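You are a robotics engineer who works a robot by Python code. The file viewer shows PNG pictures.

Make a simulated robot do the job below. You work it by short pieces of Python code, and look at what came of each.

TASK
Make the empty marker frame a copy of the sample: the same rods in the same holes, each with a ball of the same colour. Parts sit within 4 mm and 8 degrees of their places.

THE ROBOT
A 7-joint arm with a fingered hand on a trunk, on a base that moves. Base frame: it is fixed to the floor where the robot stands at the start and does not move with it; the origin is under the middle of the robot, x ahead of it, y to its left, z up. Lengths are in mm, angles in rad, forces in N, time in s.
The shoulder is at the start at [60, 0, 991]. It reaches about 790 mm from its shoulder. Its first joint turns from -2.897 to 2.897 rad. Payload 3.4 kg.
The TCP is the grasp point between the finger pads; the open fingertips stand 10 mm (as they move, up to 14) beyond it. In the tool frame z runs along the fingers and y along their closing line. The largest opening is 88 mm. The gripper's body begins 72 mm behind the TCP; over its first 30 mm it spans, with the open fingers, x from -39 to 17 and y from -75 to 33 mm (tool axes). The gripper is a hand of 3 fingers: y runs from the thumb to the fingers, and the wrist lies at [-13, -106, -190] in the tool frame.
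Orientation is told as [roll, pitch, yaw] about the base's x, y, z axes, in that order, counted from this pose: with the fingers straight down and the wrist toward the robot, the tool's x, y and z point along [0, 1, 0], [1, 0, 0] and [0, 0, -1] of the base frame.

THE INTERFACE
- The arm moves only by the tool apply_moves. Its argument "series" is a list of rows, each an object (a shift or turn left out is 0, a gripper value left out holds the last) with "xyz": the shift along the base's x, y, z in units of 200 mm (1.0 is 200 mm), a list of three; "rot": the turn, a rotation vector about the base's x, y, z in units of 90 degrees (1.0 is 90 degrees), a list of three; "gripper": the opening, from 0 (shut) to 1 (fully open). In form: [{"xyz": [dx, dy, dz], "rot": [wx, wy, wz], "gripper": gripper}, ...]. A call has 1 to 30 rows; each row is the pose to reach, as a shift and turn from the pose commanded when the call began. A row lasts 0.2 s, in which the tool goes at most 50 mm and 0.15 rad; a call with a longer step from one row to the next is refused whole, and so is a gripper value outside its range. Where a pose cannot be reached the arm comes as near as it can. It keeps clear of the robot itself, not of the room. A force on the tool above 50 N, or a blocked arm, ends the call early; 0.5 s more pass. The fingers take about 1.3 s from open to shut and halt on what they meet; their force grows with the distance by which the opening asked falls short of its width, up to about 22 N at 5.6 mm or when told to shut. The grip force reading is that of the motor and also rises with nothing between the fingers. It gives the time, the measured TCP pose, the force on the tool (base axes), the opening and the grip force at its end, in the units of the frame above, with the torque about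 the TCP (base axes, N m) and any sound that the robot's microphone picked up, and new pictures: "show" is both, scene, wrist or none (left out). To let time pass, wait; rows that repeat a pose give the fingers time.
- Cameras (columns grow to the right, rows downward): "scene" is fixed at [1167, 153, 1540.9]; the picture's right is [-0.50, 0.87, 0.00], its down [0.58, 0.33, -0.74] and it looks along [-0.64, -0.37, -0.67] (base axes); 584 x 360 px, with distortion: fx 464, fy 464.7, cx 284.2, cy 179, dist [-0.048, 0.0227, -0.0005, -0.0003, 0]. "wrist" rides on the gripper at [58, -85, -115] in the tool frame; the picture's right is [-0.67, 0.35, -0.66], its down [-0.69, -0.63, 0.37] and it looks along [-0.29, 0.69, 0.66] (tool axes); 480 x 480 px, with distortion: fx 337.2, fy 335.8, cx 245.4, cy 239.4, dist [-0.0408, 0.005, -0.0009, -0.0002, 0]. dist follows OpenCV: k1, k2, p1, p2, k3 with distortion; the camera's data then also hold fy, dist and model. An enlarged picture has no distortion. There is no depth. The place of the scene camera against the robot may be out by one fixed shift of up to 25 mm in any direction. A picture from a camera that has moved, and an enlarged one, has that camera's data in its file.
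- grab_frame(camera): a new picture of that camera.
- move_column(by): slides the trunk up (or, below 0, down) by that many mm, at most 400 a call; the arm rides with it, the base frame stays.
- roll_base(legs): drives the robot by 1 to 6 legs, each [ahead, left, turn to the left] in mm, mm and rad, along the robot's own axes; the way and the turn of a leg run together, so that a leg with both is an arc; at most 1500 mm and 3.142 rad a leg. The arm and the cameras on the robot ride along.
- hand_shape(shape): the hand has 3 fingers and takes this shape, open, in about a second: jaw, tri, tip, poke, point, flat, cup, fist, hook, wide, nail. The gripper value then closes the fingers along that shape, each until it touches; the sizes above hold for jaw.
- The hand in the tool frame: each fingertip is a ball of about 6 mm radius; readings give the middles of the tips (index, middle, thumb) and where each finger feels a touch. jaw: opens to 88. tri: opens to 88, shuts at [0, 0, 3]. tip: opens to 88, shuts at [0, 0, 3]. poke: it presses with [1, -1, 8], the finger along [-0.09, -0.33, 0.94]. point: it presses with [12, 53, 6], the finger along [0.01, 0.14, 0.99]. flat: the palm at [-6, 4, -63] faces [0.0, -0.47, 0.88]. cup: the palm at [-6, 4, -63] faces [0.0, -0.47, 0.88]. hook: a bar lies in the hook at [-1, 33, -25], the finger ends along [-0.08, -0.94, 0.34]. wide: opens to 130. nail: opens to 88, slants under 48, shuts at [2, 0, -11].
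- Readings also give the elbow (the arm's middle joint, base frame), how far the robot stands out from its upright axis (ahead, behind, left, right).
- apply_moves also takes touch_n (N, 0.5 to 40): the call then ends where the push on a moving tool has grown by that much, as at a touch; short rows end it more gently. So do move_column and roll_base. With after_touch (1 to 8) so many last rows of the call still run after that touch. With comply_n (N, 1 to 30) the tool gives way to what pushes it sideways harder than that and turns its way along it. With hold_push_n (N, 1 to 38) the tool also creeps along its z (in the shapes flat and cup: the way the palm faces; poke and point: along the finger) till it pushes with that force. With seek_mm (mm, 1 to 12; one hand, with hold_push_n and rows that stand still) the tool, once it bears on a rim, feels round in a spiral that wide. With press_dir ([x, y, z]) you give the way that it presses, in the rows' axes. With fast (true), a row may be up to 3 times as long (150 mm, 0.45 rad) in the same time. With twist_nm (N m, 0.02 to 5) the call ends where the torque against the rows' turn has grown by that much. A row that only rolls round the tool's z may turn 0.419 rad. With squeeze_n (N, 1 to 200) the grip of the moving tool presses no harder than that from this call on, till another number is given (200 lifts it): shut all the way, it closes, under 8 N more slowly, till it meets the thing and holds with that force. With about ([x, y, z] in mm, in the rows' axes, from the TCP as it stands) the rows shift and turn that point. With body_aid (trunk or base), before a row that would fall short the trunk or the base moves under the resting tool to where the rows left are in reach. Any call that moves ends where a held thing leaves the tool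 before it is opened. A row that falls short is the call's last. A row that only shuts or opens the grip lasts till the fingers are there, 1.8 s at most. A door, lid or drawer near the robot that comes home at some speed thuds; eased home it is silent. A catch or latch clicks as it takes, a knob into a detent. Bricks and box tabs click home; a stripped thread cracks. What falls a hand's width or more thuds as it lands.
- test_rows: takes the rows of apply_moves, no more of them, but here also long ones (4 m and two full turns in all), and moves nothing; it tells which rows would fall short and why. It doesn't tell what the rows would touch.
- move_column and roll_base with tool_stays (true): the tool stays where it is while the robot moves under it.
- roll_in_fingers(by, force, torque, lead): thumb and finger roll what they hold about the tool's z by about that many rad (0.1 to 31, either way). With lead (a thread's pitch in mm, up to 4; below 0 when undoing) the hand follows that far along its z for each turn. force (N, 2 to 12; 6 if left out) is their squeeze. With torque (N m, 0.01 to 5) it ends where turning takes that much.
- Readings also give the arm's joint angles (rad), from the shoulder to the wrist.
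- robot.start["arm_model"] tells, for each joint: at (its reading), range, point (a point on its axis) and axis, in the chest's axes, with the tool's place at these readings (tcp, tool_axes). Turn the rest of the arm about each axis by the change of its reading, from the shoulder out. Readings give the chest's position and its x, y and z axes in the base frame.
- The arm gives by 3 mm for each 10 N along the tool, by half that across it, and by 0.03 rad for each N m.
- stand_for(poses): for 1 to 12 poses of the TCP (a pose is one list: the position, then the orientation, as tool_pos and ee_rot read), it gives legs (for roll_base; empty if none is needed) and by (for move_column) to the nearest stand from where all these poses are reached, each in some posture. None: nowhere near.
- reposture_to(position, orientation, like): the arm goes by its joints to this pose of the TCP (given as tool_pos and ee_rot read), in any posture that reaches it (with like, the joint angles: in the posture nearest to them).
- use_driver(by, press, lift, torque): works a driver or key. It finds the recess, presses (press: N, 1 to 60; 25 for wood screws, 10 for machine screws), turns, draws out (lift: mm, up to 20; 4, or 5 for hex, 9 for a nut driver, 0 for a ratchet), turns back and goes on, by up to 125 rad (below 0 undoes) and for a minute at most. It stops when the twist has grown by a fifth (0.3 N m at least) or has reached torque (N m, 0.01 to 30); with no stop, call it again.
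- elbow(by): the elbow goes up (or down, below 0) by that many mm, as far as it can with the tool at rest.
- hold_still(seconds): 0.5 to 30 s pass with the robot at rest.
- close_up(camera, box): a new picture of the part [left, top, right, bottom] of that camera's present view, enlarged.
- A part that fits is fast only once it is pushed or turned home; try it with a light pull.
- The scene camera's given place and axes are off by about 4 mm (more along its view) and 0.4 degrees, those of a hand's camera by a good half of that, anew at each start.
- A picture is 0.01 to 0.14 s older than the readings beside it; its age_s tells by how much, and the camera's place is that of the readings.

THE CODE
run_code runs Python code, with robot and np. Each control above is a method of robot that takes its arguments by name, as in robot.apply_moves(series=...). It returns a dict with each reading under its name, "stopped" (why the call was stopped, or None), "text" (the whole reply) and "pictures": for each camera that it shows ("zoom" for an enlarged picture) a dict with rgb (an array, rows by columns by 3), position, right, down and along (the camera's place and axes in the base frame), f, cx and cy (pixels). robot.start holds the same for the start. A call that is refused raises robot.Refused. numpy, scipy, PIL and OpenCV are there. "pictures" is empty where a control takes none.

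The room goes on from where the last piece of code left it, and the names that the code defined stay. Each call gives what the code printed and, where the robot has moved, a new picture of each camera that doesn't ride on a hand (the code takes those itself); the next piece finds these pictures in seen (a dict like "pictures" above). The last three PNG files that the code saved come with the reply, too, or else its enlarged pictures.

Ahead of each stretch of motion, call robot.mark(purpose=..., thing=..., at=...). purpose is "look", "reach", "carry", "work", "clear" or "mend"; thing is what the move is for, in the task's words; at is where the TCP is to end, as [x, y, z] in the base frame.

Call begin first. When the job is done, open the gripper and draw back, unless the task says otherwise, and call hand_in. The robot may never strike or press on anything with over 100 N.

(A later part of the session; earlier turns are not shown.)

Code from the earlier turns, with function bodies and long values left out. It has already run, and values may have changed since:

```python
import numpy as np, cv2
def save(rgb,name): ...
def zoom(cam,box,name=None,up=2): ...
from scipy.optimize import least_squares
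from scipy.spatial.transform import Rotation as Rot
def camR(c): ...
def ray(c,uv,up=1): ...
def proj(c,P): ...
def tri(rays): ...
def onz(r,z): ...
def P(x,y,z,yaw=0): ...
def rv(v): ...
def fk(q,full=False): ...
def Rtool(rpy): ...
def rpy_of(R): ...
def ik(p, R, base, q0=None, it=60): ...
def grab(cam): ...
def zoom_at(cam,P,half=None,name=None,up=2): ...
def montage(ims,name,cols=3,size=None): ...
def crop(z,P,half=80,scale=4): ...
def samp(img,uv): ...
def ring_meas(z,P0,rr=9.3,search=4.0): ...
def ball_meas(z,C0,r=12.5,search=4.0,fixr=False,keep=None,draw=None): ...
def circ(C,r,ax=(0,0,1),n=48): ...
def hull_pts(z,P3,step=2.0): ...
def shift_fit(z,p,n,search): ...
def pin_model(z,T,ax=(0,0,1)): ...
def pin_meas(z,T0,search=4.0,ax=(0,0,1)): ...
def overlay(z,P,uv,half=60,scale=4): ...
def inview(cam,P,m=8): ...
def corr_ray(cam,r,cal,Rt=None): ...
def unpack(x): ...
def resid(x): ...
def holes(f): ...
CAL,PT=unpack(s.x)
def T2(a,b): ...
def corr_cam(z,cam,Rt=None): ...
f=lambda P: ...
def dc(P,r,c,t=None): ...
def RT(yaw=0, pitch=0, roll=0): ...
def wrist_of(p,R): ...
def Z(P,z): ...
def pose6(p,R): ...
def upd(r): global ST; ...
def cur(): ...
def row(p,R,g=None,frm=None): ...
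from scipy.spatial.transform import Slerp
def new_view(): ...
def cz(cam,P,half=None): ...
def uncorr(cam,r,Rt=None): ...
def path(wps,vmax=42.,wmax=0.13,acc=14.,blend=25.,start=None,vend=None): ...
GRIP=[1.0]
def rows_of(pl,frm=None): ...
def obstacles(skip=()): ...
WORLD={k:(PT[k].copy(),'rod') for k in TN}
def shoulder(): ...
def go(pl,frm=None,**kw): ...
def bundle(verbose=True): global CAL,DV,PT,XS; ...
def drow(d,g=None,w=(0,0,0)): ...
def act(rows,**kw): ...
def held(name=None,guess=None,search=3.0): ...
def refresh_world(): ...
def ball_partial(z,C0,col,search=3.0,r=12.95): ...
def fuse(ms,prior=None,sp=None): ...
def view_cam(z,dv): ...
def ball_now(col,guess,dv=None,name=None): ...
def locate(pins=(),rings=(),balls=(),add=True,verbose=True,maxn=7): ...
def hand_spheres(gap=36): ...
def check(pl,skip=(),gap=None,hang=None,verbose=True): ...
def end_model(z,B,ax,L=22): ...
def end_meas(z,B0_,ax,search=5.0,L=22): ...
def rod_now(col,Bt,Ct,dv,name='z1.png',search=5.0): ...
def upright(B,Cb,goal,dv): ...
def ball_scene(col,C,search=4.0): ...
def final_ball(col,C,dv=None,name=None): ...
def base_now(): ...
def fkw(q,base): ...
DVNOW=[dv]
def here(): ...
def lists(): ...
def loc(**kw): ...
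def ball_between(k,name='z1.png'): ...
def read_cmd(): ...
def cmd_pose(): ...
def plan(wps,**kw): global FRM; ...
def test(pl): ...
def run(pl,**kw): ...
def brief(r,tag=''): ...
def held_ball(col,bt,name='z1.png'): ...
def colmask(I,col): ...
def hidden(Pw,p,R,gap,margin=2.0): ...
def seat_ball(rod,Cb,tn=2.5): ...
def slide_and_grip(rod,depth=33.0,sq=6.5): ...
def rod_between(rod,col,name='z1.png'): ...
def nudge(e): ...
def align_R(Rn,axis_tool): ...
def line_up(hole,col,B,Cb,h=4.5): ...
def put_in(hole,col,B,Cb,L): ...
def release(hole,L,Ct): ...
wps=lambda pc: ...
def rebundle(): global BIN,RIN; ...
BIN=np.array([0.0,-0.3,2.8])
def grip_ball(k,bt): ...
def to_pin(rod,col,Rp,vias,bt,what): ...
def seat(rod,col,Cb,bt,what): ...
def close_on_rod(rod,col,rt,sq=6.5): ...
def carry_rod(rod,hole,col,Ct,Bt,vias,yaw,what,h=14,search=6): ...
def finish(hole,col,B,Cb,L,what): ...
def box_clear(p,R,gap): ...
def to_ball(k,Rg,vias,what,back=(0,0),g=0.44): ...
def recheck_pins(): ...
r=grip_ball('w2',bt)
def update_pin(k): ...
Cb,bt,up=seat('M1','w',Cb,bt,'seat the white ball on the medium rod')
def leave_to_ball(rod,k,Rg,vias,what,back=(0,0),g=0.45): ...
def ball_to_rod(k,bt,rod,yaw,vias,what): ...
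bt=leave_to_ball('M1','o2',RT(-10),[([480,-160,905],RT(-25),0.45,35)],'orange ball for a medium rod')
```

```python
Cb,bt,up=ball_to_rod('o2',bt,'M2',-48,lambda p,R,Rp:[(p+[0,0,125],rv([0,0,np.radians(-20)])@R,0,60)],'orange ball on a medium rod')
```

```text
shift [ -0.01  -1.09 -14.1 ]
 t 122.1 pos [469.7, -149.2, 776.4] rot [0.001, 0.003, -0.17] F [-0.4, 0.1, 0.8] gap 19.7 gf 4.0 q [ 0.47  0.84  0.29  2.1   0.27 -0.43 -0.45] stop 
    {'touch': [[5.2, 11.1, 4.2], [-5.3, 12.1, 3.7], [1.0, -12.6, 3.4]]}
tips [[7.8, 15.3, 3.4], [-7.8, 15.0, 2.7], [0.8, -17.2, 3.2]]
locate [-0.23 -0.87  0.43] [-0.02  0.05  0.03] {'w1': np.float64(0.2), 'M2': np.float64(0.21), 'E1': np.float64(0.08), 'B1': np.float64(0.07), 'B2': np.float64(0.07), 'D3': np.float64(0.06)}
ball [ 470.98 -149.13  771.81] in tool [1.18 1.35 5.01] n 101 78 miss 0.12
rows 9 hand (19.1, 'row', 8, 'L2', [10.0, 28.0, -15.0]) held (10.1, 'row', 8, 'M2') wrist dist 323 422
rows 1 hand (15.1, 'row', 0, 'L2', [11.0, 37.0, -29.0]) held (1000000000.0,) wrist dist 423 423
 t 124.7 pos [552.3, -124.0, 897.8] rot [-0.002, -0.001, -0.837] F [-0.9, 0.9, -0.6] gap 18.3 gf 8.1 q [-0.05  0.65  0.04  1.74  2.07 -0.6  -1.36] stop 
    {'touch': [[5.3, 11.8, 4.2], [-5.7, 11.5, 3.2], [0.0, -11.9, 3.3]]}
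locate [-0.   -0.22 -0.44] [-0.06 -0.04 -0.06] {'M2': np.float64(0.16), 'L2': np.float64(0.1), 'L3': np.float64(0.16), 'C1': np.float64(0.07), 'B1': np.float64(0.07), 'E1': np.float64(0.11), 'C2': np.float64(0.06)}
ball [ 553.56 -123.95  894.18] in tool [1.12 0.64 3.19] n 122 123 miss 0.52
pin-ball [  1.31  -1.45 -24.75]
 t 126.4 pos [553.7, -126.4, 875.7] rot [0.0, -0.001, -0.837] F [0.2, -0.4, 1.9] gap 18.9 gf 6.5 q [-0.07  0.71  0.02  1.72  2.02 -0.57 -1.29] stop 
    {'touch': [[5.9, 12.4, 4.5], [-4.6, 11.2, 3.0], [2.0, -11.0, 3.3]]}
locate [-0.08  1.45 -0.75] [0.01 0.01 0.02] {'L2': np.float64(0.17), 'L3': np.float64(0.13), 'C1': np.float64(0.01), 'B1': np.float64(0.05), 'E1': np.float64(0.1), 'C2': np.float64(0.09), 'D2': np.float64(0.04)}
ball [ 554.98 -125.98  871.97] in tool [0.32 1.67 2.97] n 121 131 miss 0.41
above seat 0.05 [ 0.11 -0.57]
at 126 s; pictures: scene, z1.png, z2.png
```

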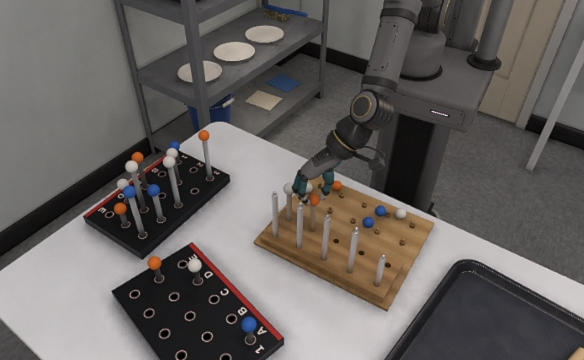

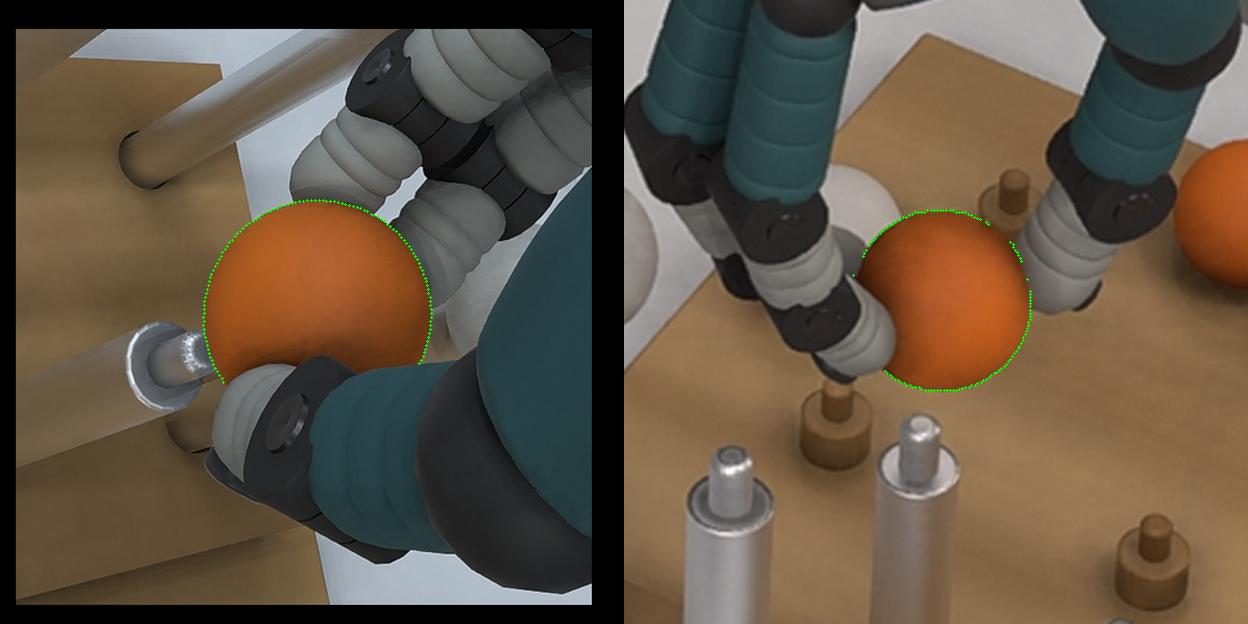

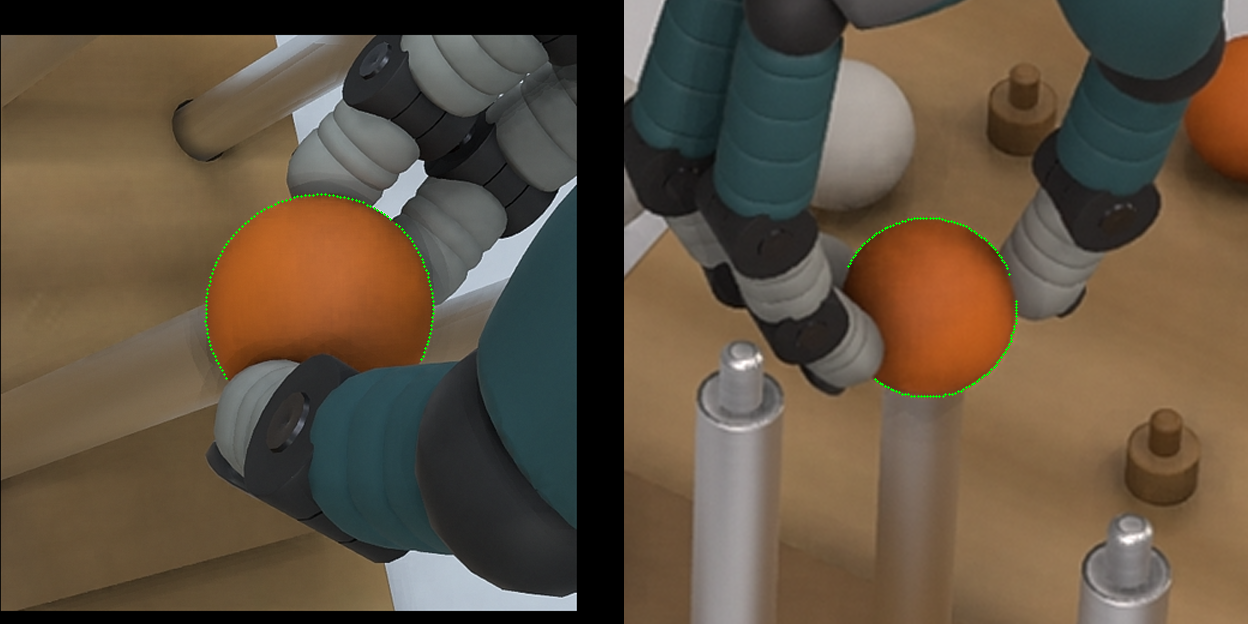

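```python
bt=leave_to_ball('M2','w1',RT(-85),[([450,-185,895],RT(-75),0.45,45)],'white ball for a long rod')
if bt is not None and np.linalg.norm((bt-BIN)[:2])<3.5:
    Cb,bt,up=ball_to_rod('w1',bt,'L1',-45,lambda p,R,Rp:[(p+[20,0,165],rv([0,0,np.radians(15)])@R,0,80)],'white ball on a long rod')
```

```text
rows 10 hand (7.8, 'row', 0, 'M2', [0.0, -26.0, 3.0]) held (1000000000.0,) wrist dist 362 424
 t 127.7 pos [553.6, -126.0, 874.3] rot [0.0, -0.001, -0.837] F [0.8, -0.4, -0.1] gap 38.5 gf 0.1 q [-0.07  0.72  0.01  1.72  2.02 -0.57 -1.29] stop 
    {'mean force': [-0.06, 0.12, 1.12]}
 t 130.3 pos [433.5, -200.1, 788.6] rot [0.005, 0.002, -1.485] F [0.3, -0.1, 0.0] gap 38.8 gf 0.1 q [-0.11  0.83 -0.13  1.95  2.05 -0.62 -0.64] stop 
locate [-0.32 -0.05  0.15] [-0.  0.  0.] {'w1': np.float64(0.01)}
w1 moved [0.03 0.   0.  ] r 12.98 95 in tool [-0.1  -0.05 16.66] error [-0.1   0.25 13.86]
shift [ -0.01  -0.23 -13.86]
 t 132.6 pos [433.0, -200.1, 775.8] rot [0.005, 0.002, -1.485] F [1.4, -0.1, 0.6] gap 19.1 gf 6.1 q [-0.11  0.88 -0.14  1.93  2.03 -0.6  -0.61] stop 
    {'touch': [[5.6, 11.4, 4.2], [-6.7, 10.8, 3.7], [-0.3, -11.7, 3.3]]}
tips [[8.0, 16.0, 3.5], [-7.5, 15.3, 3.5], [-0.1, -16.0, 1.9]]
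locate [0. 0. 0.] [0. 0. 0.] {}
ball [ 435.12 -199.05  773.94] in tool [ 2.2  -0.86  1.88] n 117 73 miss 0.31
rows 12 hand (16.8, 'row', 11, 'L1', [0.0, -16.0, 3.0]) held (7.0, 'row', 11, 'L1') wrist dist 356 470
rows 1 hand (35.1, 'row', 0, 'M1', [0.0, -25.0, 3.0]) held (1000000000.0,) wrist dist 469 469
 t 135.8 pos [603.6, -189.2, 934.1] rot [-0.001, 0.003, -0.787] F [-0.4, 0.0, 0.8] gap 19.0 gf 8.3 q [ 0.16  0.72  0.12  1.47  2.24 -0.62 -1.78] stop 
    {'touch': [[6.1, 11.1, 3.8], [-5.9, 10.8, 4.0], [0.1, -11.8, 2.5]]}
locate [-0.5  -0.3  -0.28] [0.06 0.06 0.  ] {'L1': np.float64(0.48), 'L2': np.float64(0.3), 'C1': np.float64(0.0), 'E1': np.float64(0.02), 'B1': np.float64(0.03), 'D2': np.float64(0.05), 'C2': np.float64(0.02)}
ball [ 604.57 -188.88  931.11] in tool [1.47 0.61 2.71] n 113 126 miss 0.26
pin-ball [  1.15   0.22 -21.68]
 t 137.4 pos [606.1, -189.0, 916.0] rot [0.001, 0.001, -0.787] F [-0.6, -0.5, 1.8] gap 18.9 gf 7.8 q [ 0.12  0.77  0.07  1.47  2.23 -0.58 -1.74] stop 
    {'touch': [[6.3, 12.1, 4.6], [-5.4, 10.9, 3.9], [0.2, -13.0, 3.1]]}
locate [-0.17  0.2   0.27] [-0.01  0.02 -0.01] {'L2': np.float64(0.04), 'C1': np.float64(0.03), 'E1': np.float64(0.07), 'B1': np.float64(0.05), 'D2': np.float64(0.04), 'C2': np.float64(0.02), 'B2': np.float64(0.07)}
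ball [ 606.4  -189.14  912.12] in tool [0.09 0.58 4.15] n 112 108 miss 0.32
above seat 0.19 [ 0.68 -0.48]
at 137 s; pictures: scene, z1.png, z2.png
```

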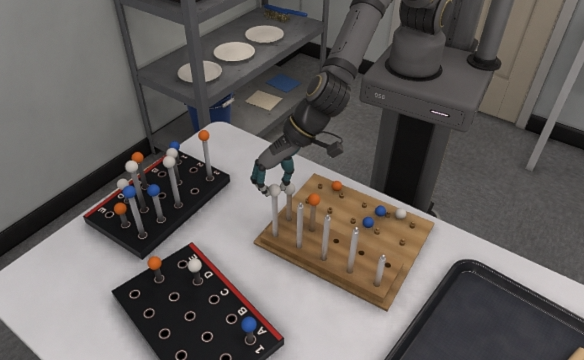

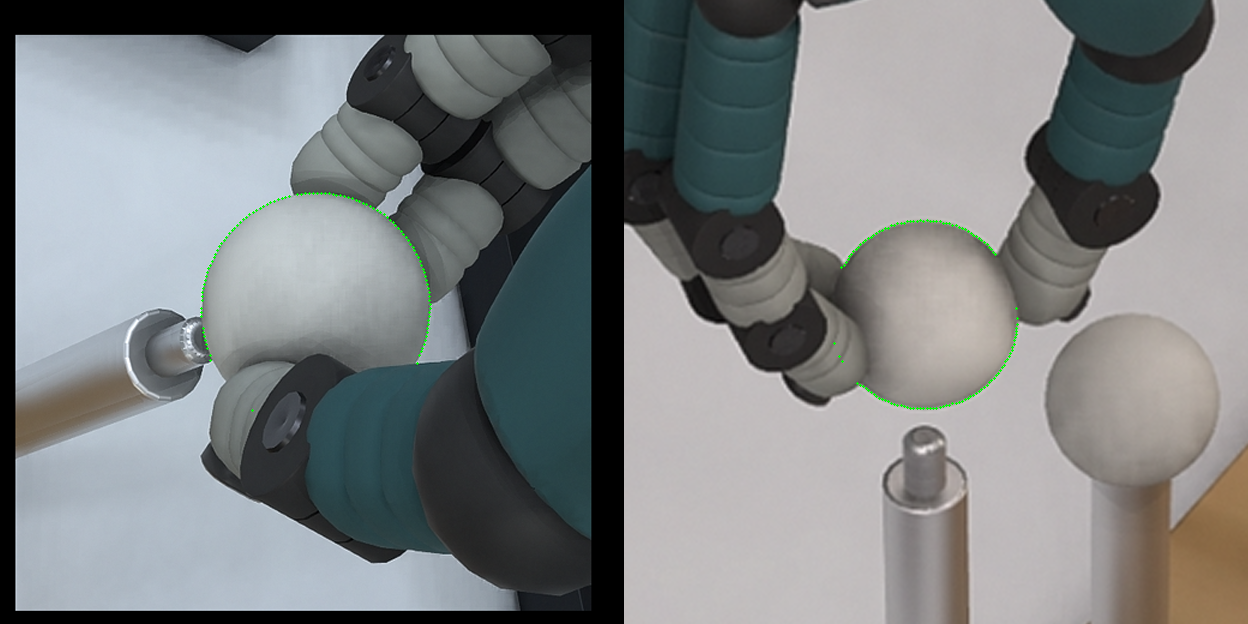

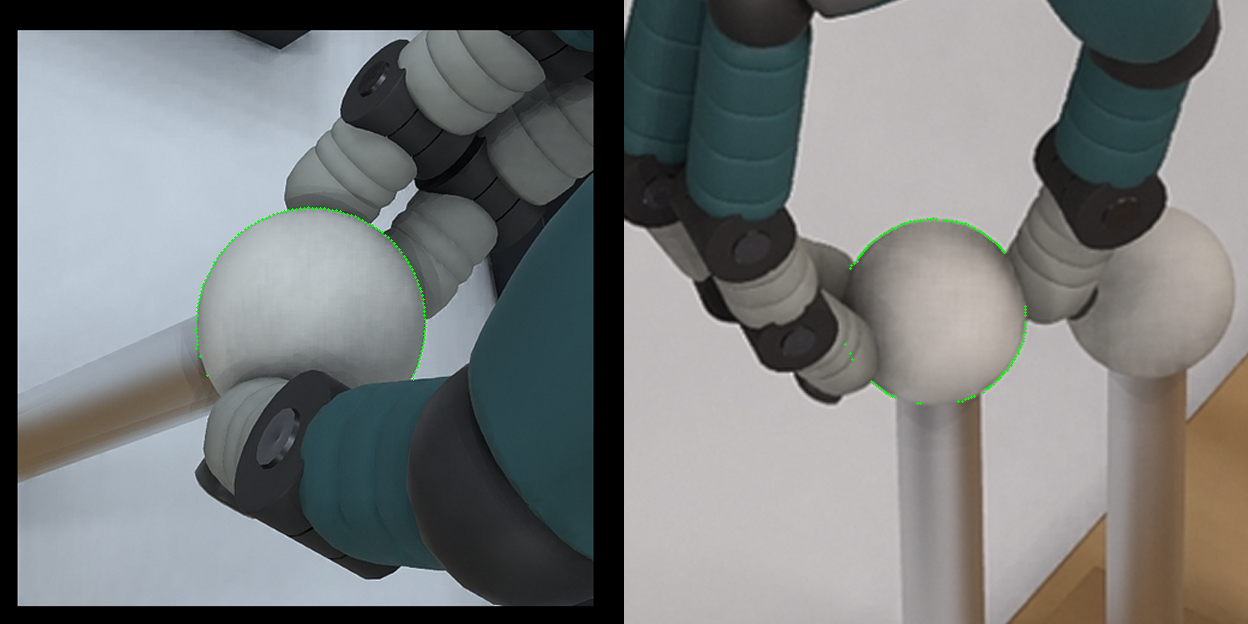

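```python
if up is not None and up<1.2:
    bt=leave_to_ball('L1','o1',RT(-18),[([500,-160,935],RT(-35),0.45,40),([415,-142,860],RT(-22),0.45,30)],'orange ball for a long rod')
    if bt is not None and np.linalg.norm((bt-BIN)[:2])<3.5:
        Cb,bt,up=ball_to_rod('o1',bt,'L2',-35,lambda p,R,Rp:[(p+[5,0,60],R,0,30),([490,-133,935],rv([0,0,np.radians(-10)])@R,0,50)],'orange ball on a long rod')
```

```text
rows 11 hand (6.9, 'row', 0, 'L1', [0.0, -26.0, 3.0]) held (1000000000.0,) wrist dist 259 472
 t 138.8 pos [605.2, -189.2, 915.0] rot [-0.001, 0.003, -0.787] F [0.2, 0.1, -0.5] gap 37.9 gf 0.0 q [ 0.12  0.77  0.07  1.46  2.23 -0.58 -1.74] stop 
    {'mean force': [-0.18, 0.04, 1.08]}
 t 141.6 pos [390.9, -140.8, 790.5] rot [0.001, 0.001, -0.311] F [0.0, -0.6, 0.2] gap 38.3 gf 0.1 q [ 0.36  0.69  0.21  2.42  0.3  -0.63 -0.23] stop 
locate [-0.42 -0.3   0.55] [-0.02  0.01  0.03] {'o1': np.float64(0.05), 'b1': np.float64(0.05)}
o1 moved [-0.03  0.09  0.  ] r 12.92 102 in tool [ 1.31  1.17 18.95] error [ 1.31  1.47 16.15]
shift [  1.79   0.81 -16.16]
 t 144.0 pos [394.4, -140.1, 773.6] rot [0.001, 0.001, -0.311] F [-0.4, 0.0, 0.0] gap 19.5 gf 4.3 q [ 0.36  0.76  0.21  2.38  0.28 -0.67 -0.23] stop 
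    {'touch': [[5.0, 11.5, 3.5], [-4.7, 12.5, 4.4], [0.3, -13.6, 3.4]]}
tips [[7.2, 15.4, 3.3], [-7.6, 16.1, 3.2], [0.2, -16.6, 3.2]]
locate [-0.19  0.9  -0.06] [-0.    0.    0.01] {'b1': np.float64(0.01)}
ball [ 393.98 -140.55  772.03] in tool [-1.36  0.2   1.52] n 112 69 miss 0.56
rows 12 hand (17.0, 'row', 11, 'L2', [-0.0, -17.0, 3.0]) held (6.6, 'row', 11, 'L2') wrist dist 263 465
rows 1 hand (24.1, 'row', 0, 'L1', [-9.0, 33.0, -8.0]) held (1000000000.0,) wrist dist 465 465
 t 147.2 pos [609.3, -126.1, 933.8] rot [0.003, 0.0, -0.609] F [-0.6, 0.6, -0.2] gap 18.1 gf 5.5 q [ 0.05  0.7   0.11  1.51  2.25 -0.56 -1.83] stop 
    {'touch': [[5.4, 11.4, 4.3], [-5.8, 12.6, 4.4], [-0.2, -11.4, 3.2]]}
locate [0.4  0.26 0.11] [-0.01  0.02  0.02] {'L2': np.float64(0.21), 'L3': np.float64(0.08), 'C1': np.float64(0.09), 'B1': np.float64(0.01), 'C2': np.float64(0.02), 'B2': np.float64(0.12), 'D2': np.float64(0.06)}
ball [ 608.83 -128.16  932.74] in tool [-2.41  0.62  1.16] n 107 111 miss 0.53
pin-ball [  0.86  -0.23 -23.31]
 t 148.9 pos [610.7, -127.3, 913.4] rot [0.004, 0.0, -0.609] F [-0.3, 0.2, 1.6] gap 18.2 gf 5.3 q [ 0.03  0.75  0.08  1.5   2.21 -0.52 -1.78] stop 
    {'touch': [[5.3, 11.3, 4.4], [-5.5, 13.7, 3.7], [0.7, -11.8, 3.0]]}
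locate [ 0.42  0.08 -0.04] [-0.01  0.02 -0.05] {'L3': np.float64(0.03), 'C1': np.float64(0.01), 'B1': np.float64(0.0), 'C2': np.float64(0.02), 'B2': np.float64(0.01), 'D2': np.float64(0.03), 'C3': np.float64(0.02)}
ball [ 610.24 -128.82  911.89] in tool [-1.82  0.19  1.47] n 108 116 miss 0.26
above seat -0.04 [ 0.55 -0.42]
at 149 s; pictures: scene, z1.png, z2.png
```

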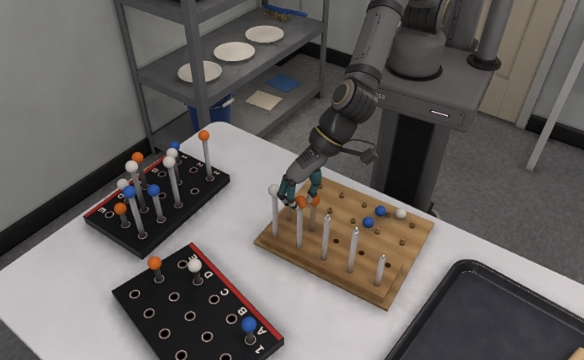

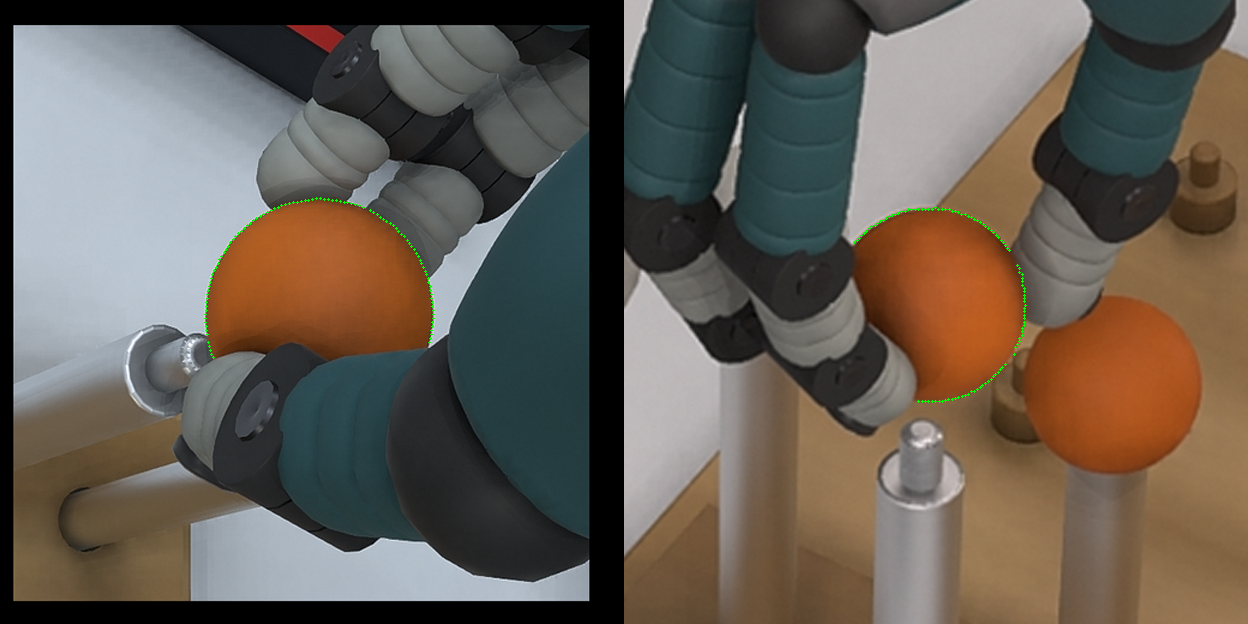

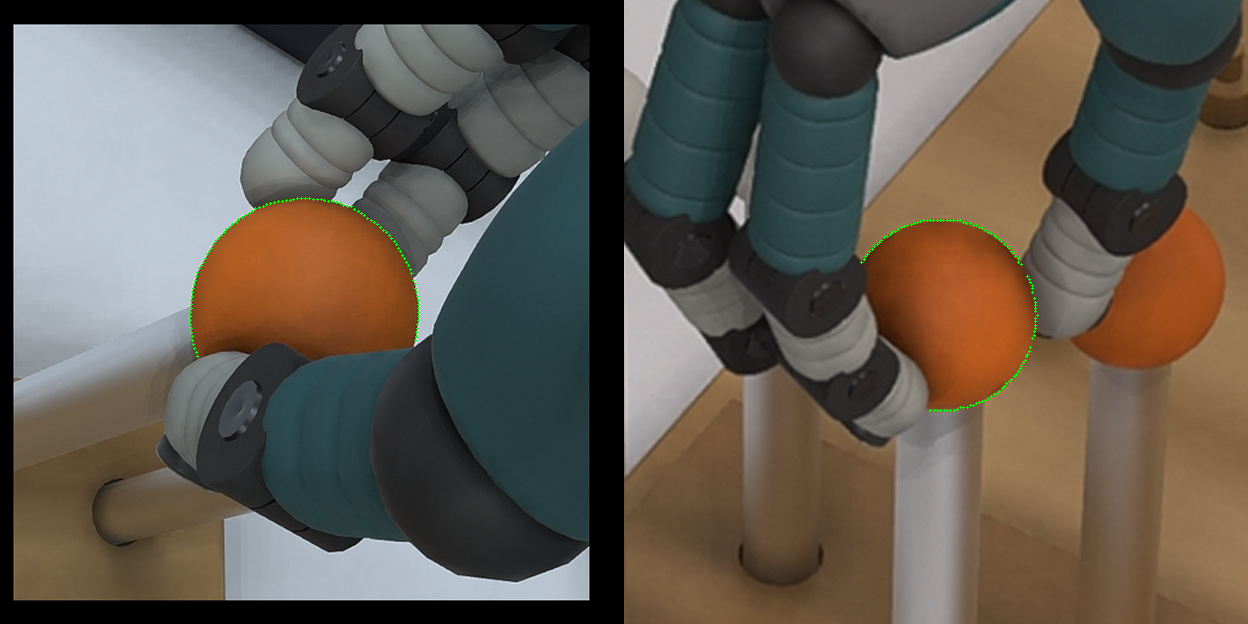

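```python
bt=leave_to_ball('L2','b1',RT(27),[([520,-70,935],RT(-5),0.45,40),([475,-32,860],RT(22),0.45,30)],'blue ball for a medium rod')
B2V=[]
def b2_views():
    out=[]
    if inview('wrist',PT['b2'],20):
        z=view_cam(zoom_at('wrist',PT['b2'],48),DVNOW[0]);B2V.append(z);out.append(z);save(cv2.resize(z['rgb'],None,fx=2,fy=2,interpolation=cv2.INTER_CUBIC),'z2.png')
    return out
b2_views()
```

```text
rows 13 hand (6.7, 'row', 0, 'L2', [0.0, -26.0, 3.0]) held (1000000000.0,) wrist dist 336 466
 t 150.3 pos [611.1, -128.2, 912.8] rot [0.003, 0.0, -0.609] F [-0.4, 0.2, 1.0] gap 37.8 gf 0.1 q [ 0.04  0.75  0.08  1.5   2.21 -0.52 -1.78] stop 
    {'mean force': [0.14, -0.09, 0.59]}
 t 153.5 pos [467.0, -28.4, 787.9] rot [-0.004, 0.003, 0.467] F [-0.7, 0.7, -0.4] gap 38.2 gf 0.0 q [-0.32  0.8  -0.31  2.09  2.3   0.54 -2.54] stop 
locate [-0.51 -0.71 -0.13] [-0.01  0.03 -0.01] {'b1': np.float64(0.07), 'b2': np.float64(0.02), 'w3': np.float64(0.07), 'M3': np.float64(0.04)}
b1 moved [-0.11  0.03  0.  ] r 12.92 104 in tool [ 1.3   0.99 15.67] error [ 1.3   1.29 12.87]
at 154 s; pictures: scene, z1.png, z2.png
```

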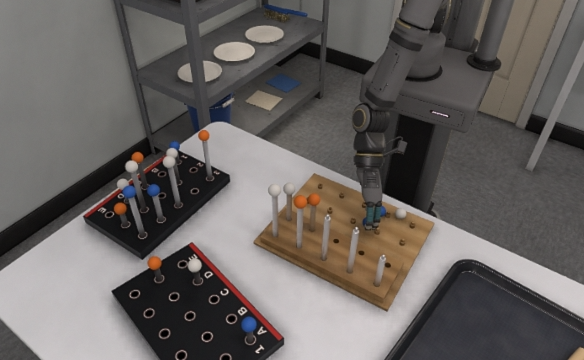

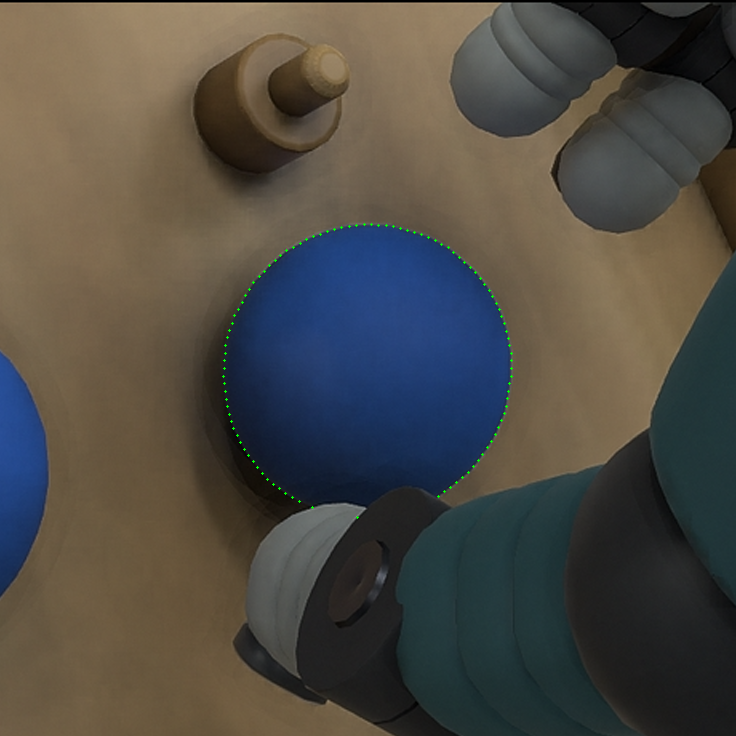

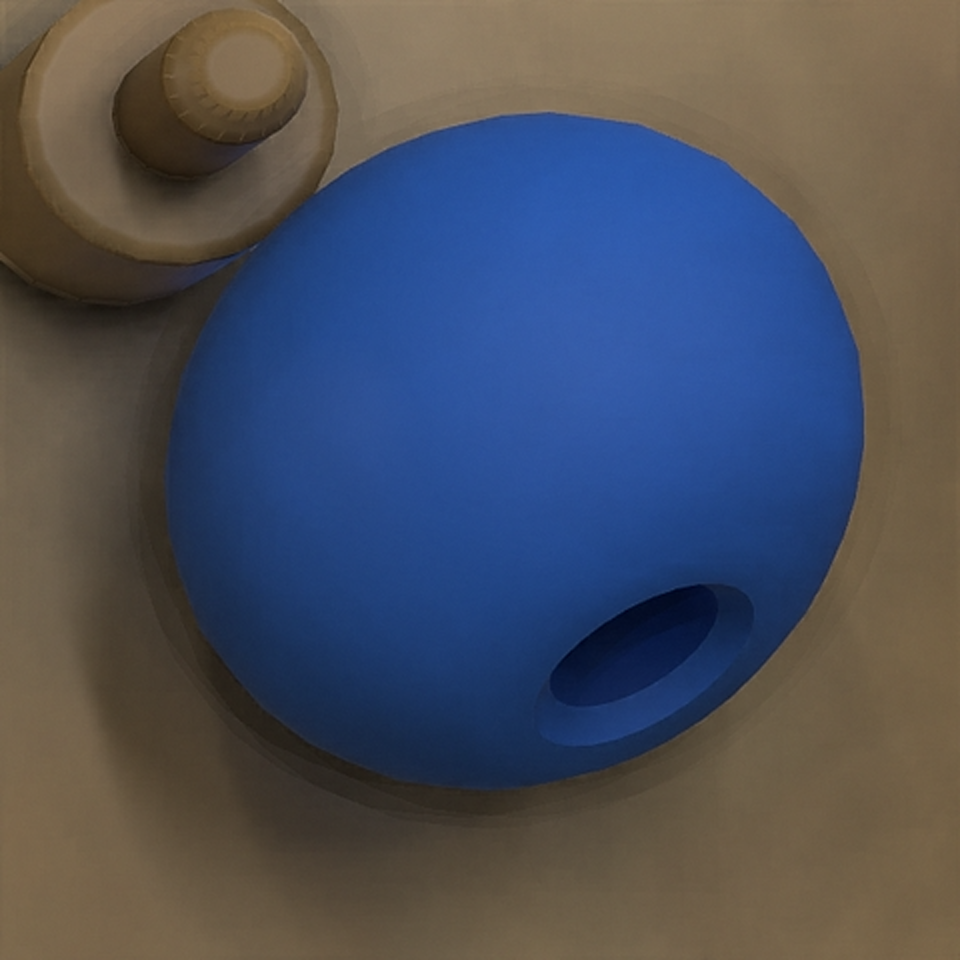

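```python
z=B2V[-1];m=ball_meas(z,PT['b2'],13,2.0);C2=onz(m['ray'],PT['b2'][2]);print(C2,PT['b2'],m['r'])
def on_sphere(r_,C,rad=13):
    o,d=r_;t=(C-o)@d;q=np.linalg.norm(C-o)**2-t*t;return o+d*(t-np.sqrt(max(rad*rad-q,0)))
pts=np.array([on_sphere(ray(z,uv,2),C2)-C2 for uv in [(535,715),(548,740),(575,746),(630,735),(690,703),(735,660),(753,620),(742,592),(705,584),(650,597),(595,630),(552,675)]])
s=least_squares(lambda x:pts@(np.array([x[0],-1,x[1]])/np.linalg.norm([x[0],1,x[1]]))-x[2],[0,0.7,12]);HB=np.array([s.x[0],-1,s.x[1]]);HB/=np.linalg.norm(HB)
print('hole dir',HB,'flat at',s.x[2],s.fun,'elev',np.degrees(np.arcsin(HB[2])),'az',np.degrees(np.arctan2(HB[1],HB[0])))
zs=cz('scene',PT['b2'])[1];montage([overlay(z,C2,proj(z,circ(C2+12*HB,4.9,HB)),230,1.4),overlay(zs,C2,proj(zs,circ(C2+12*HB,4.9,HB,24)),50,6.4)],'z3.png',2)
if np.linalg.norm((bt-BIN)[:2])<3.5:
    Cb,bt,up=ball_to_rod('b1',bt,'M3',-10,lambda p,R,Rp:[(p+[0,0,60],R,0,35),([560,55,915],rv([0,0,np.radians(-25)])@R,0,40)],'blue ball on a medium rod')
```

```text
[420.6  -16.   772.96] [420.59 -16.02 772.96] 12.938046474670625
hole dir [-0.23 -0.75  0.62] flat at 12.398142017387295 [-0.07 -0.11 -0.04  0.1   0.13 -0.   -0.1  -0.08  0.    0.06  0.08  0.03] elev 38.479250503251706 az -107.0262560030742
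shift [  0.55   1.67 -12.88]
 t 156.0 pos [466.5, -25.2, 775.8] rot [-0.004, 0.003, 0.467] F [0.0, 0.8, -0.4] gap 18.5 gf 5.6 q [-0.3   0.85 -0.29  2.06  2.34  0.54 -2.58] stop 
    {'touch': [[5.0, 11.0, 4.0], [-6.0, 13.0, 3.8], [-0.1, -12.2, 3.1]]}
tips [[7.3, 14.0, 2.6], [-8.1, 16.6, 3.8], [0.9, -16.6, 1.9]]
locate [-0.19 -1.35 -0.35] [ 0.02  0.02 -0.09] {'b2': np.float64(0.01), 'w3': np.float64(0.04), 'M3': np.float64(0.06)}
ball [469.03 -26.98 772.18] in tool [-1.6   2.25  3.26] n 80 52 miss 0.23
rows 10 hand (17.8, 'row', 9, 'M3', [-7.0, 16.0, 3.0]) held (8.4, 'row', 9, 'M3') wrist dist 340 482
rows 1 hand (42.6, 'row', 0, 'L4', [-11.0, 35.0, -37.0]) held (1000000000.0,) wrist dist 484 484
 t 158.8 pos [616.8, 54.1, 896.3] rot [-0.002, 0.001, -0.171] F [-0.3, -1.7, -0.8] gap 18.5 gf 8.6 q [-0.29  0.84  0.04  1.4   2.34 -0.44 -2.  ] stop 
    {'touch': [[4.9, 10.4, 2.9], [-5.7, 12.4, 4.3], [-1.3, -11.0, 2.4]]}
locate [-0.52 -1.74 -1.19] [-0.01  0.02 -0.08] {'M3': np.float64(0.03), 'L3': np.float64(0.05), 'E1': np.float64(0.04)}
ball [617.42  52.16 891.77] in tool [0.   1.16 3.33] n 99 43 miss 0.45
pin-ball [  1.48  -0.79 -22.35]
 t 160.6 pos [619.8, 52.8, 876.3] rot [-0.002, 0.0, -0.171] F [0.1, 0.7, 1.4] gap 17.3 gf 8.0 q [-0.3   0.9   0.02  1.38  2.31 -0.4  -1.96] stop 
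    {'touch': [[4.4, 10.1, 3.2], [-5.9, 13.6, 4.1], [-1.2, -11.4, 2.9]]}
locate [0.39 0.2  0.12] [ 0.01  0.   -0.01] {'L4': np.float64(0.06), 'L3': np.float64(0.06)}
ball [619.35  50.88 871.92] in tool [-2.22 -0.47  4.5 ] n 97 41 miss 0.05
above seat -0.0 [ 0.45 -0.49]
at 161 s; pictures: scene, z3.png, z1.png, z2.png
```

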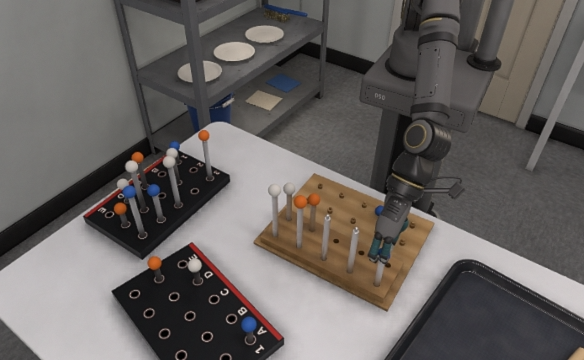

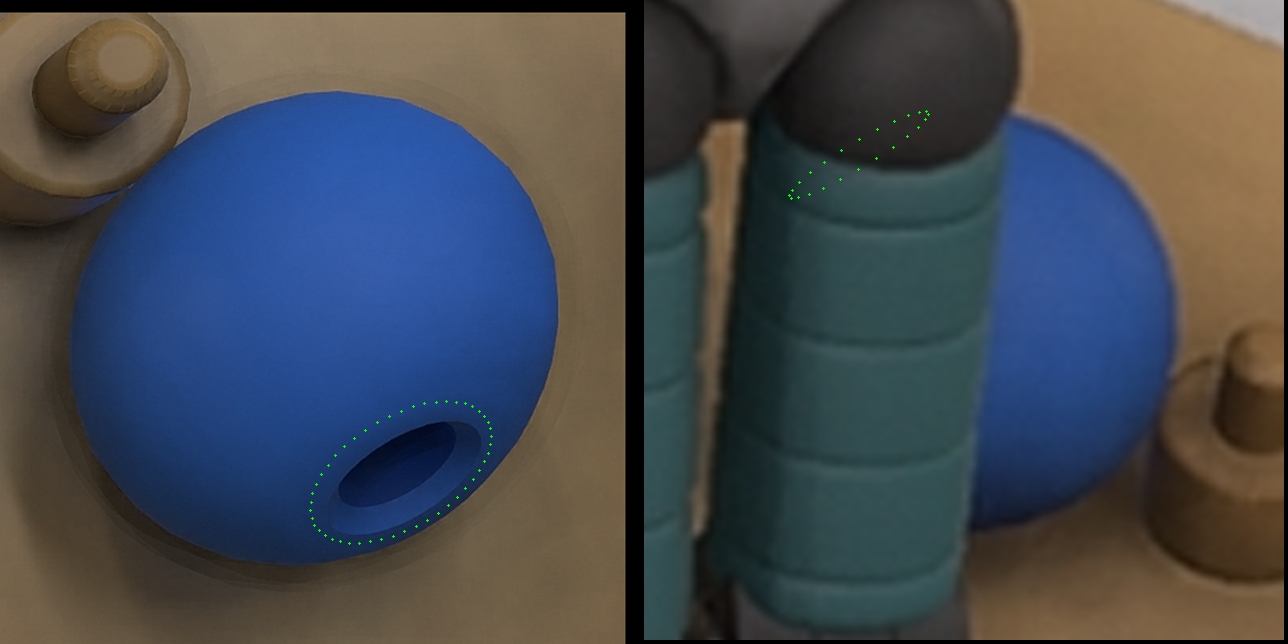

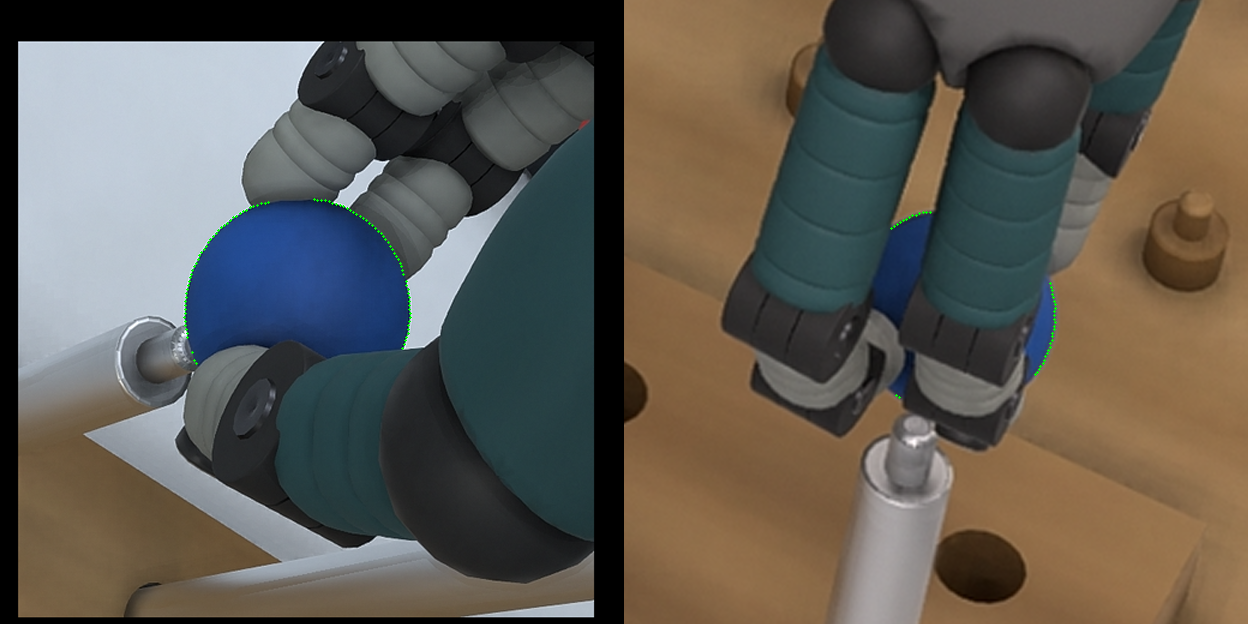

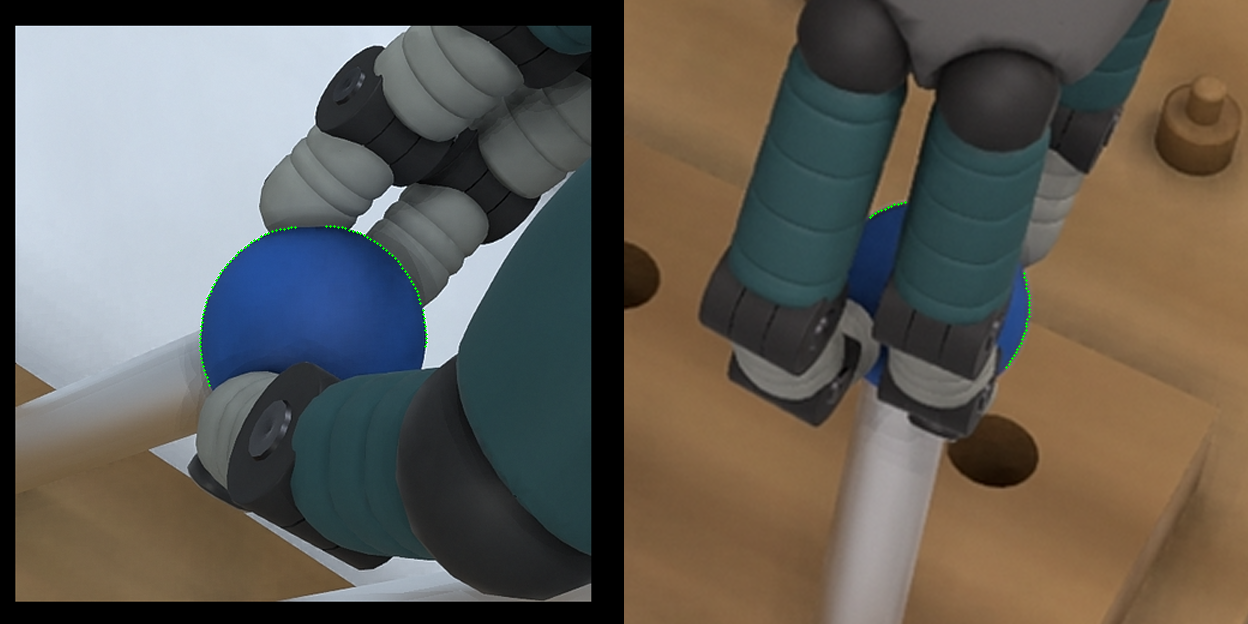

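```python
WORLD['M3']=(PT['M3']+[0,0,2.5],'rodball');keep=dict(WORLD)
def place_R(Rg,h,head):
    ht=Rg.T@h;R_=align_R(Rg,-ht)
    a=np.arctan2(R_[1,2],R_[0,2]);return rv([0,0,np.radians(head)-a])@R_
for ro in (-30,-38,-45):
    Rg=RT(-17,0,ro);pp=PT['b2']-Rg@BIN
    print(ro,'hole in tool',Rg.T@HB,box_clear(pp,Rg,38),box_clear(pp,Rg,20),end=' ');check([(pp,Rg,0.44)],skip=('b2',));print('    no w3',end=' ');check([(pp,Rg,0.44)],skip=('b2','w3'));check([(pp,Rg,0.2)],skip=('b2','w3'))
Rg=RT(-17,0,-38)
for withL3 in (0,1):
    if withL3: WORLD['L3']=(PT['L3']+[0,0,2.5],'rodball')
    for head in (-40,-20,0,20,40):
        Rp=place_R(Rg,HB,head);pp=PT['L4']+[0,0,2.5]-Rp@BIN;print(withL3,head,wrist_of(pp,Rp).round(),end=' ');check([(pp,Rp,0.44)],skip=('L4','b2','w3'))
WORLD.update(keep)
```

```text
-30 hole in tool [-0.99 -0.   -0.15] {'block': np.float64(66.9), 'board': np.float64(2.6)} {'block': np.float64(71.6), 'board': np.float64(2.6)} rows 1 hand (9.5, 'row', 0, 'w3', [1.0, -31.0, -18.0]) held (1000000000.0,) wrist dist 381 381
    no w3 rows 1 hand (10.7, 'row', 0, 'peg3', [-0.0, -26.0, 3.0]) held (1000000000.0,) wrist dist 381 381
rows 1 hand (5.1, 'row', 0, 'peg3', [0.0, -18.0, -4.0]) held (1000000000.0,) wrist dist 381 381
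-38 hole in tool [-1.   -0.   -0.01] {'block': np.float64(65.5), 'board': np.float64(1.8)} {'block': np.float64(70.2), 'board': np.float64(1.8)} rows 1 hand (6.5, 'row', 0, 'w3', [1.0, -31.0, -18.0]) held (1000000000.0,) wrist dist 403 403
    no w3 rows 1 hand (8.6, 'row', 0, 'peg8', [10.0, 35.0, -15.0]) held (1000000000.0,) wrist dist 403 403
rows 1 hand (4.2, 'row', 0, 'peg3', [1.0, -18.0, -4.0]) held (1000000000.0,) wrist dist 403 403
-45 hole in tool [-0.99 -0.    0.11] {'block': np.float64(64.4), 'board': np.float64(1.1)} {'block': np.float64(69.2), 'board': np.float64(1.1)} rows 1 hand (3.3, 'row', 0, 'w3', [1.0, -32.0, -24.0]) held (1000000000.0,) wrist dist 423 423
    no w3 rows 1 hand (6.5, 'row', 0, 'peg8', [10.0, 36.0, -22.0]) held (1000000000.0,) wrist dist 423 423
rows 1 hand (3.5, 'row', 0, 'peg3', [1.0, -18.0, -4.0]) held (1000000000.0,) wrist dist 423 423
0 -40 [ 639.  109. 1096.] rows 1 hand (23.4, 'row', 0, 'L3', [8.0, 30.0, -2.0]) held (1000000000.0,) wrist dist 620 620
0 -20 [ 598.  110. 1096.] rows 1 hand (17.8, 'row', 0, 'L3', [9.0, 34.0, -8.0]) held (1000000000.0,) wrist dist 581 581
0 0 [ 558.   97. 1096.] rows 1 hand (16.8, 'row', 0, 'L3', [-9.0, 34.0, -8.0]) held (1000000000.0,) wrist dist 539 539
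0 20 [ 526.   71. 1096.] rows 1 hand (14.1, 'row', 0, 'L3', [-9.0, 34.0, -8.0]) held (1000000000.0,) wrist dist 500 500
0 40 [ 504.   35. 1096.] rows 1 hand (20.2, 'row', 0, 'L3', [-9.0, 34.0, -8.0]) held (1000000000.0,) wrist dist 469 469
1 -40 [ 639.  109. 1096.] rows 1 hand (14.2, 'row', 0, 'L3', [9.0, 34.0, -8.0]) held (1000000000.0,) wrist dist 620 620
1 -20 [ 598.  110. 1096.] rows 1 hand (8.0, 'row', 0, 'L3', [9.0, 34.0, -8.0]) held (1000000000.0,) wrist dist 581 581
1 0 [ 558.   97. 1096.] rows 1 hand (7.7, 'row', 0, 'L3', [-9.0, 34.0, -8.0]) held (1000000000.0,) wrist dist 539 539
1 20 [ 526.   71. 1096.] rows 1 hand (4.9, 'row', 0, 'L3', [-9.0, 34.0, -8.0]) held (1000000000.0,) wrist dist 500 500
1 40 [ 504.   35. 1096.] rows 1 hand (11.4, 'row', 0, 'L3', [-9.0, 34.0, -8.0]) held (1000000000.0,) wrist dist 469 469
at 161 s; pictures: none, as the robot has not moved
```

```python
def align_R(Rn,axis_tool):
    a=Rn@axis_tool/np.linalg.norm(axis_tool);w_=np.cross(a,[0,0,1.]);n=np.linalg.norm(w_)
    return rv(w_/max(n,1e-9)*np.arctan2(n,a[2]))@Rn
Rg=RT(-17,0,-35);pg=PT['b2']-Rg@BIN;FRM=cmd_pose()
for withL3 in (0,1):
    if withL3: WORLD['L3']=(PT['L3']+[0,0,2.5],'rodball')
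    for head in (-60,-40,-20,0,20,40,60):
        Rp=place_R(Rg,HB,head);pp=PT['L4']+[0,0,2.5]-Rp@BIN;print(withL3,head,wrist_of(pp,Rp).round(),round(np.degrees(np.linalg.norm(Rot.from_matrix(Rp@Rg.T).as_rotvec()))),end=' ');check([(pp,Rp,0.44)],skip=('L4','b2','w3'))
        if not withL3:
            Rm=Slerp([0,1],Rot.from_matrix([Rg,Rp]))(0.5).as_matrix()
            t=robot.test_rows(series=rows_of([(here()[0]+[0,0,40],here()[1],None),(pg+[0,20,60],Rg,None),(pg,Rg,None),(pg+[0,0,80],Rg,None),(np.array([500,0,920]),Rm,None),(pp+[0,0,40],Rp,None),(pp,Rp,None),(pp+[0,0,30]-Rp[:,2]*40,Rp,None)],FRM));print('     ',t['text'].split('\nfingertips')[0][:300])
WORLD.update(keep)
```

```text
0 -60 [611. 210. 888.] 160 rows 1 hand (13.7, 'row', 0, 'M3', [-22.0, -24.0, -90.0]) held (1000000000.0,) wrist dist 670 670
      would fall short: row 6, 7, 8 (row 6: the arm is stretched; short by 44.0 mm and 0.506 rad; no clear posture reaches the last pose from here; it does with the base 200.0 mm ahead and 0.0 to the left; with body_aid the robot looks for a place from which the rows are in reach)
0 -40 [537. 195. 888.] 152 rows 1 hand (19.8, 'row', 0, 'M3', [2.0, -33.0, -37.0]) held (1000000000.0,) wrist dist 603 603
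      would fall short: row 6, 7, 8 (row 6: the arm is stretched; short by 9.0 mm and 0.087 rad; the last pose is in reach with the trunk moved by -50.0 mm; with body_aid the robot looks for a place from which the rows are in reach)
0 -20 [472. 156. 888.] 145 rows 1 hand (22.3, 'row', 0, 'L3', [-8.0, 30.0, -2.0]) held (1000000000.0,) wrist dist 532 532
      every row is in reach
0 0 [424.  97. 888.] 139 rows 1 hand (13.2, 'row', 0, 'L3', [-9.0, 34.0, -8.0]) held (1000000000.0,) wrist dist 469 469
      every row is in reach
0 20 [400.  25. 888.] 134 rows 1 hand (4.7, 'row', 0, 'L3', [-10.0, 36.0, -22.0]) held (1000000000.0,) wrist dist 426 426
      every row is in reach
0 40 [401. -51. 888.] 131 rows 1 hand (-5.7, 'row', 0, 'L3', [-11.0, 35.0, -37.0]) held (1000000000.0,) wrist dist 413 413
      every row is in reach
0 60 [ 429. -122.  888.] 129 rows 1 hand (-10.6, 'row', 0, 'L3', [-11.0, 31.0, -52.0]) held (1000000000.0,) wrist dist 436 436
      every row is in reach
1 -60 [611. 210. 888.] 160 rows 1 hand (13.7, 'row', 0, 'M3', [-22.0, -24.0, -90.0]) held (1000000000.0,) wrist dist 670 670
1 -40 [537. 195. 888.] 152 rows 1 hand (19.8, 'row', 0, 'M3', [2.0, -33.0, -37.0]) held (1000000000.0,) wrist dist 603 603
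1 -20 [472. 156. 888.] 145 rows 1 hand (16.3, 'row', 0, 'L3', [-8.0, 30.0, -2.0]) held (1000000000.0,) wrist dist 532 532
1 0 [424.  97. 888.] 139 rows 1 hand (7.8, 'row', 0, 'L3', [9.0, 34.0, -8.0]) held (1000000000.0,) wrist dist 469 469
1 20 [400.  25. 888.] 134 rows 1 hand (-0.2, 'row', 0, 'L3', [10.0, 36.0, -22.0]) held (1000000000.0,) wrist dist 426 426
1 40 [401. -51. 888.] 131 rows 1 hand (-9.3, 'row', 0, 'L3', [11.0, 35.0, -37.0]) held (1000000000.0,) wrist dist 413 413
1 60 [ 429. -122.  888.] 129 rows 1 hand (-12.8, 'row', 0, 'L3', [11.0, 31.0, -52.0]) held (1000000000.0,) wrist dist 436 436
at 161 s; pictures: scene
```

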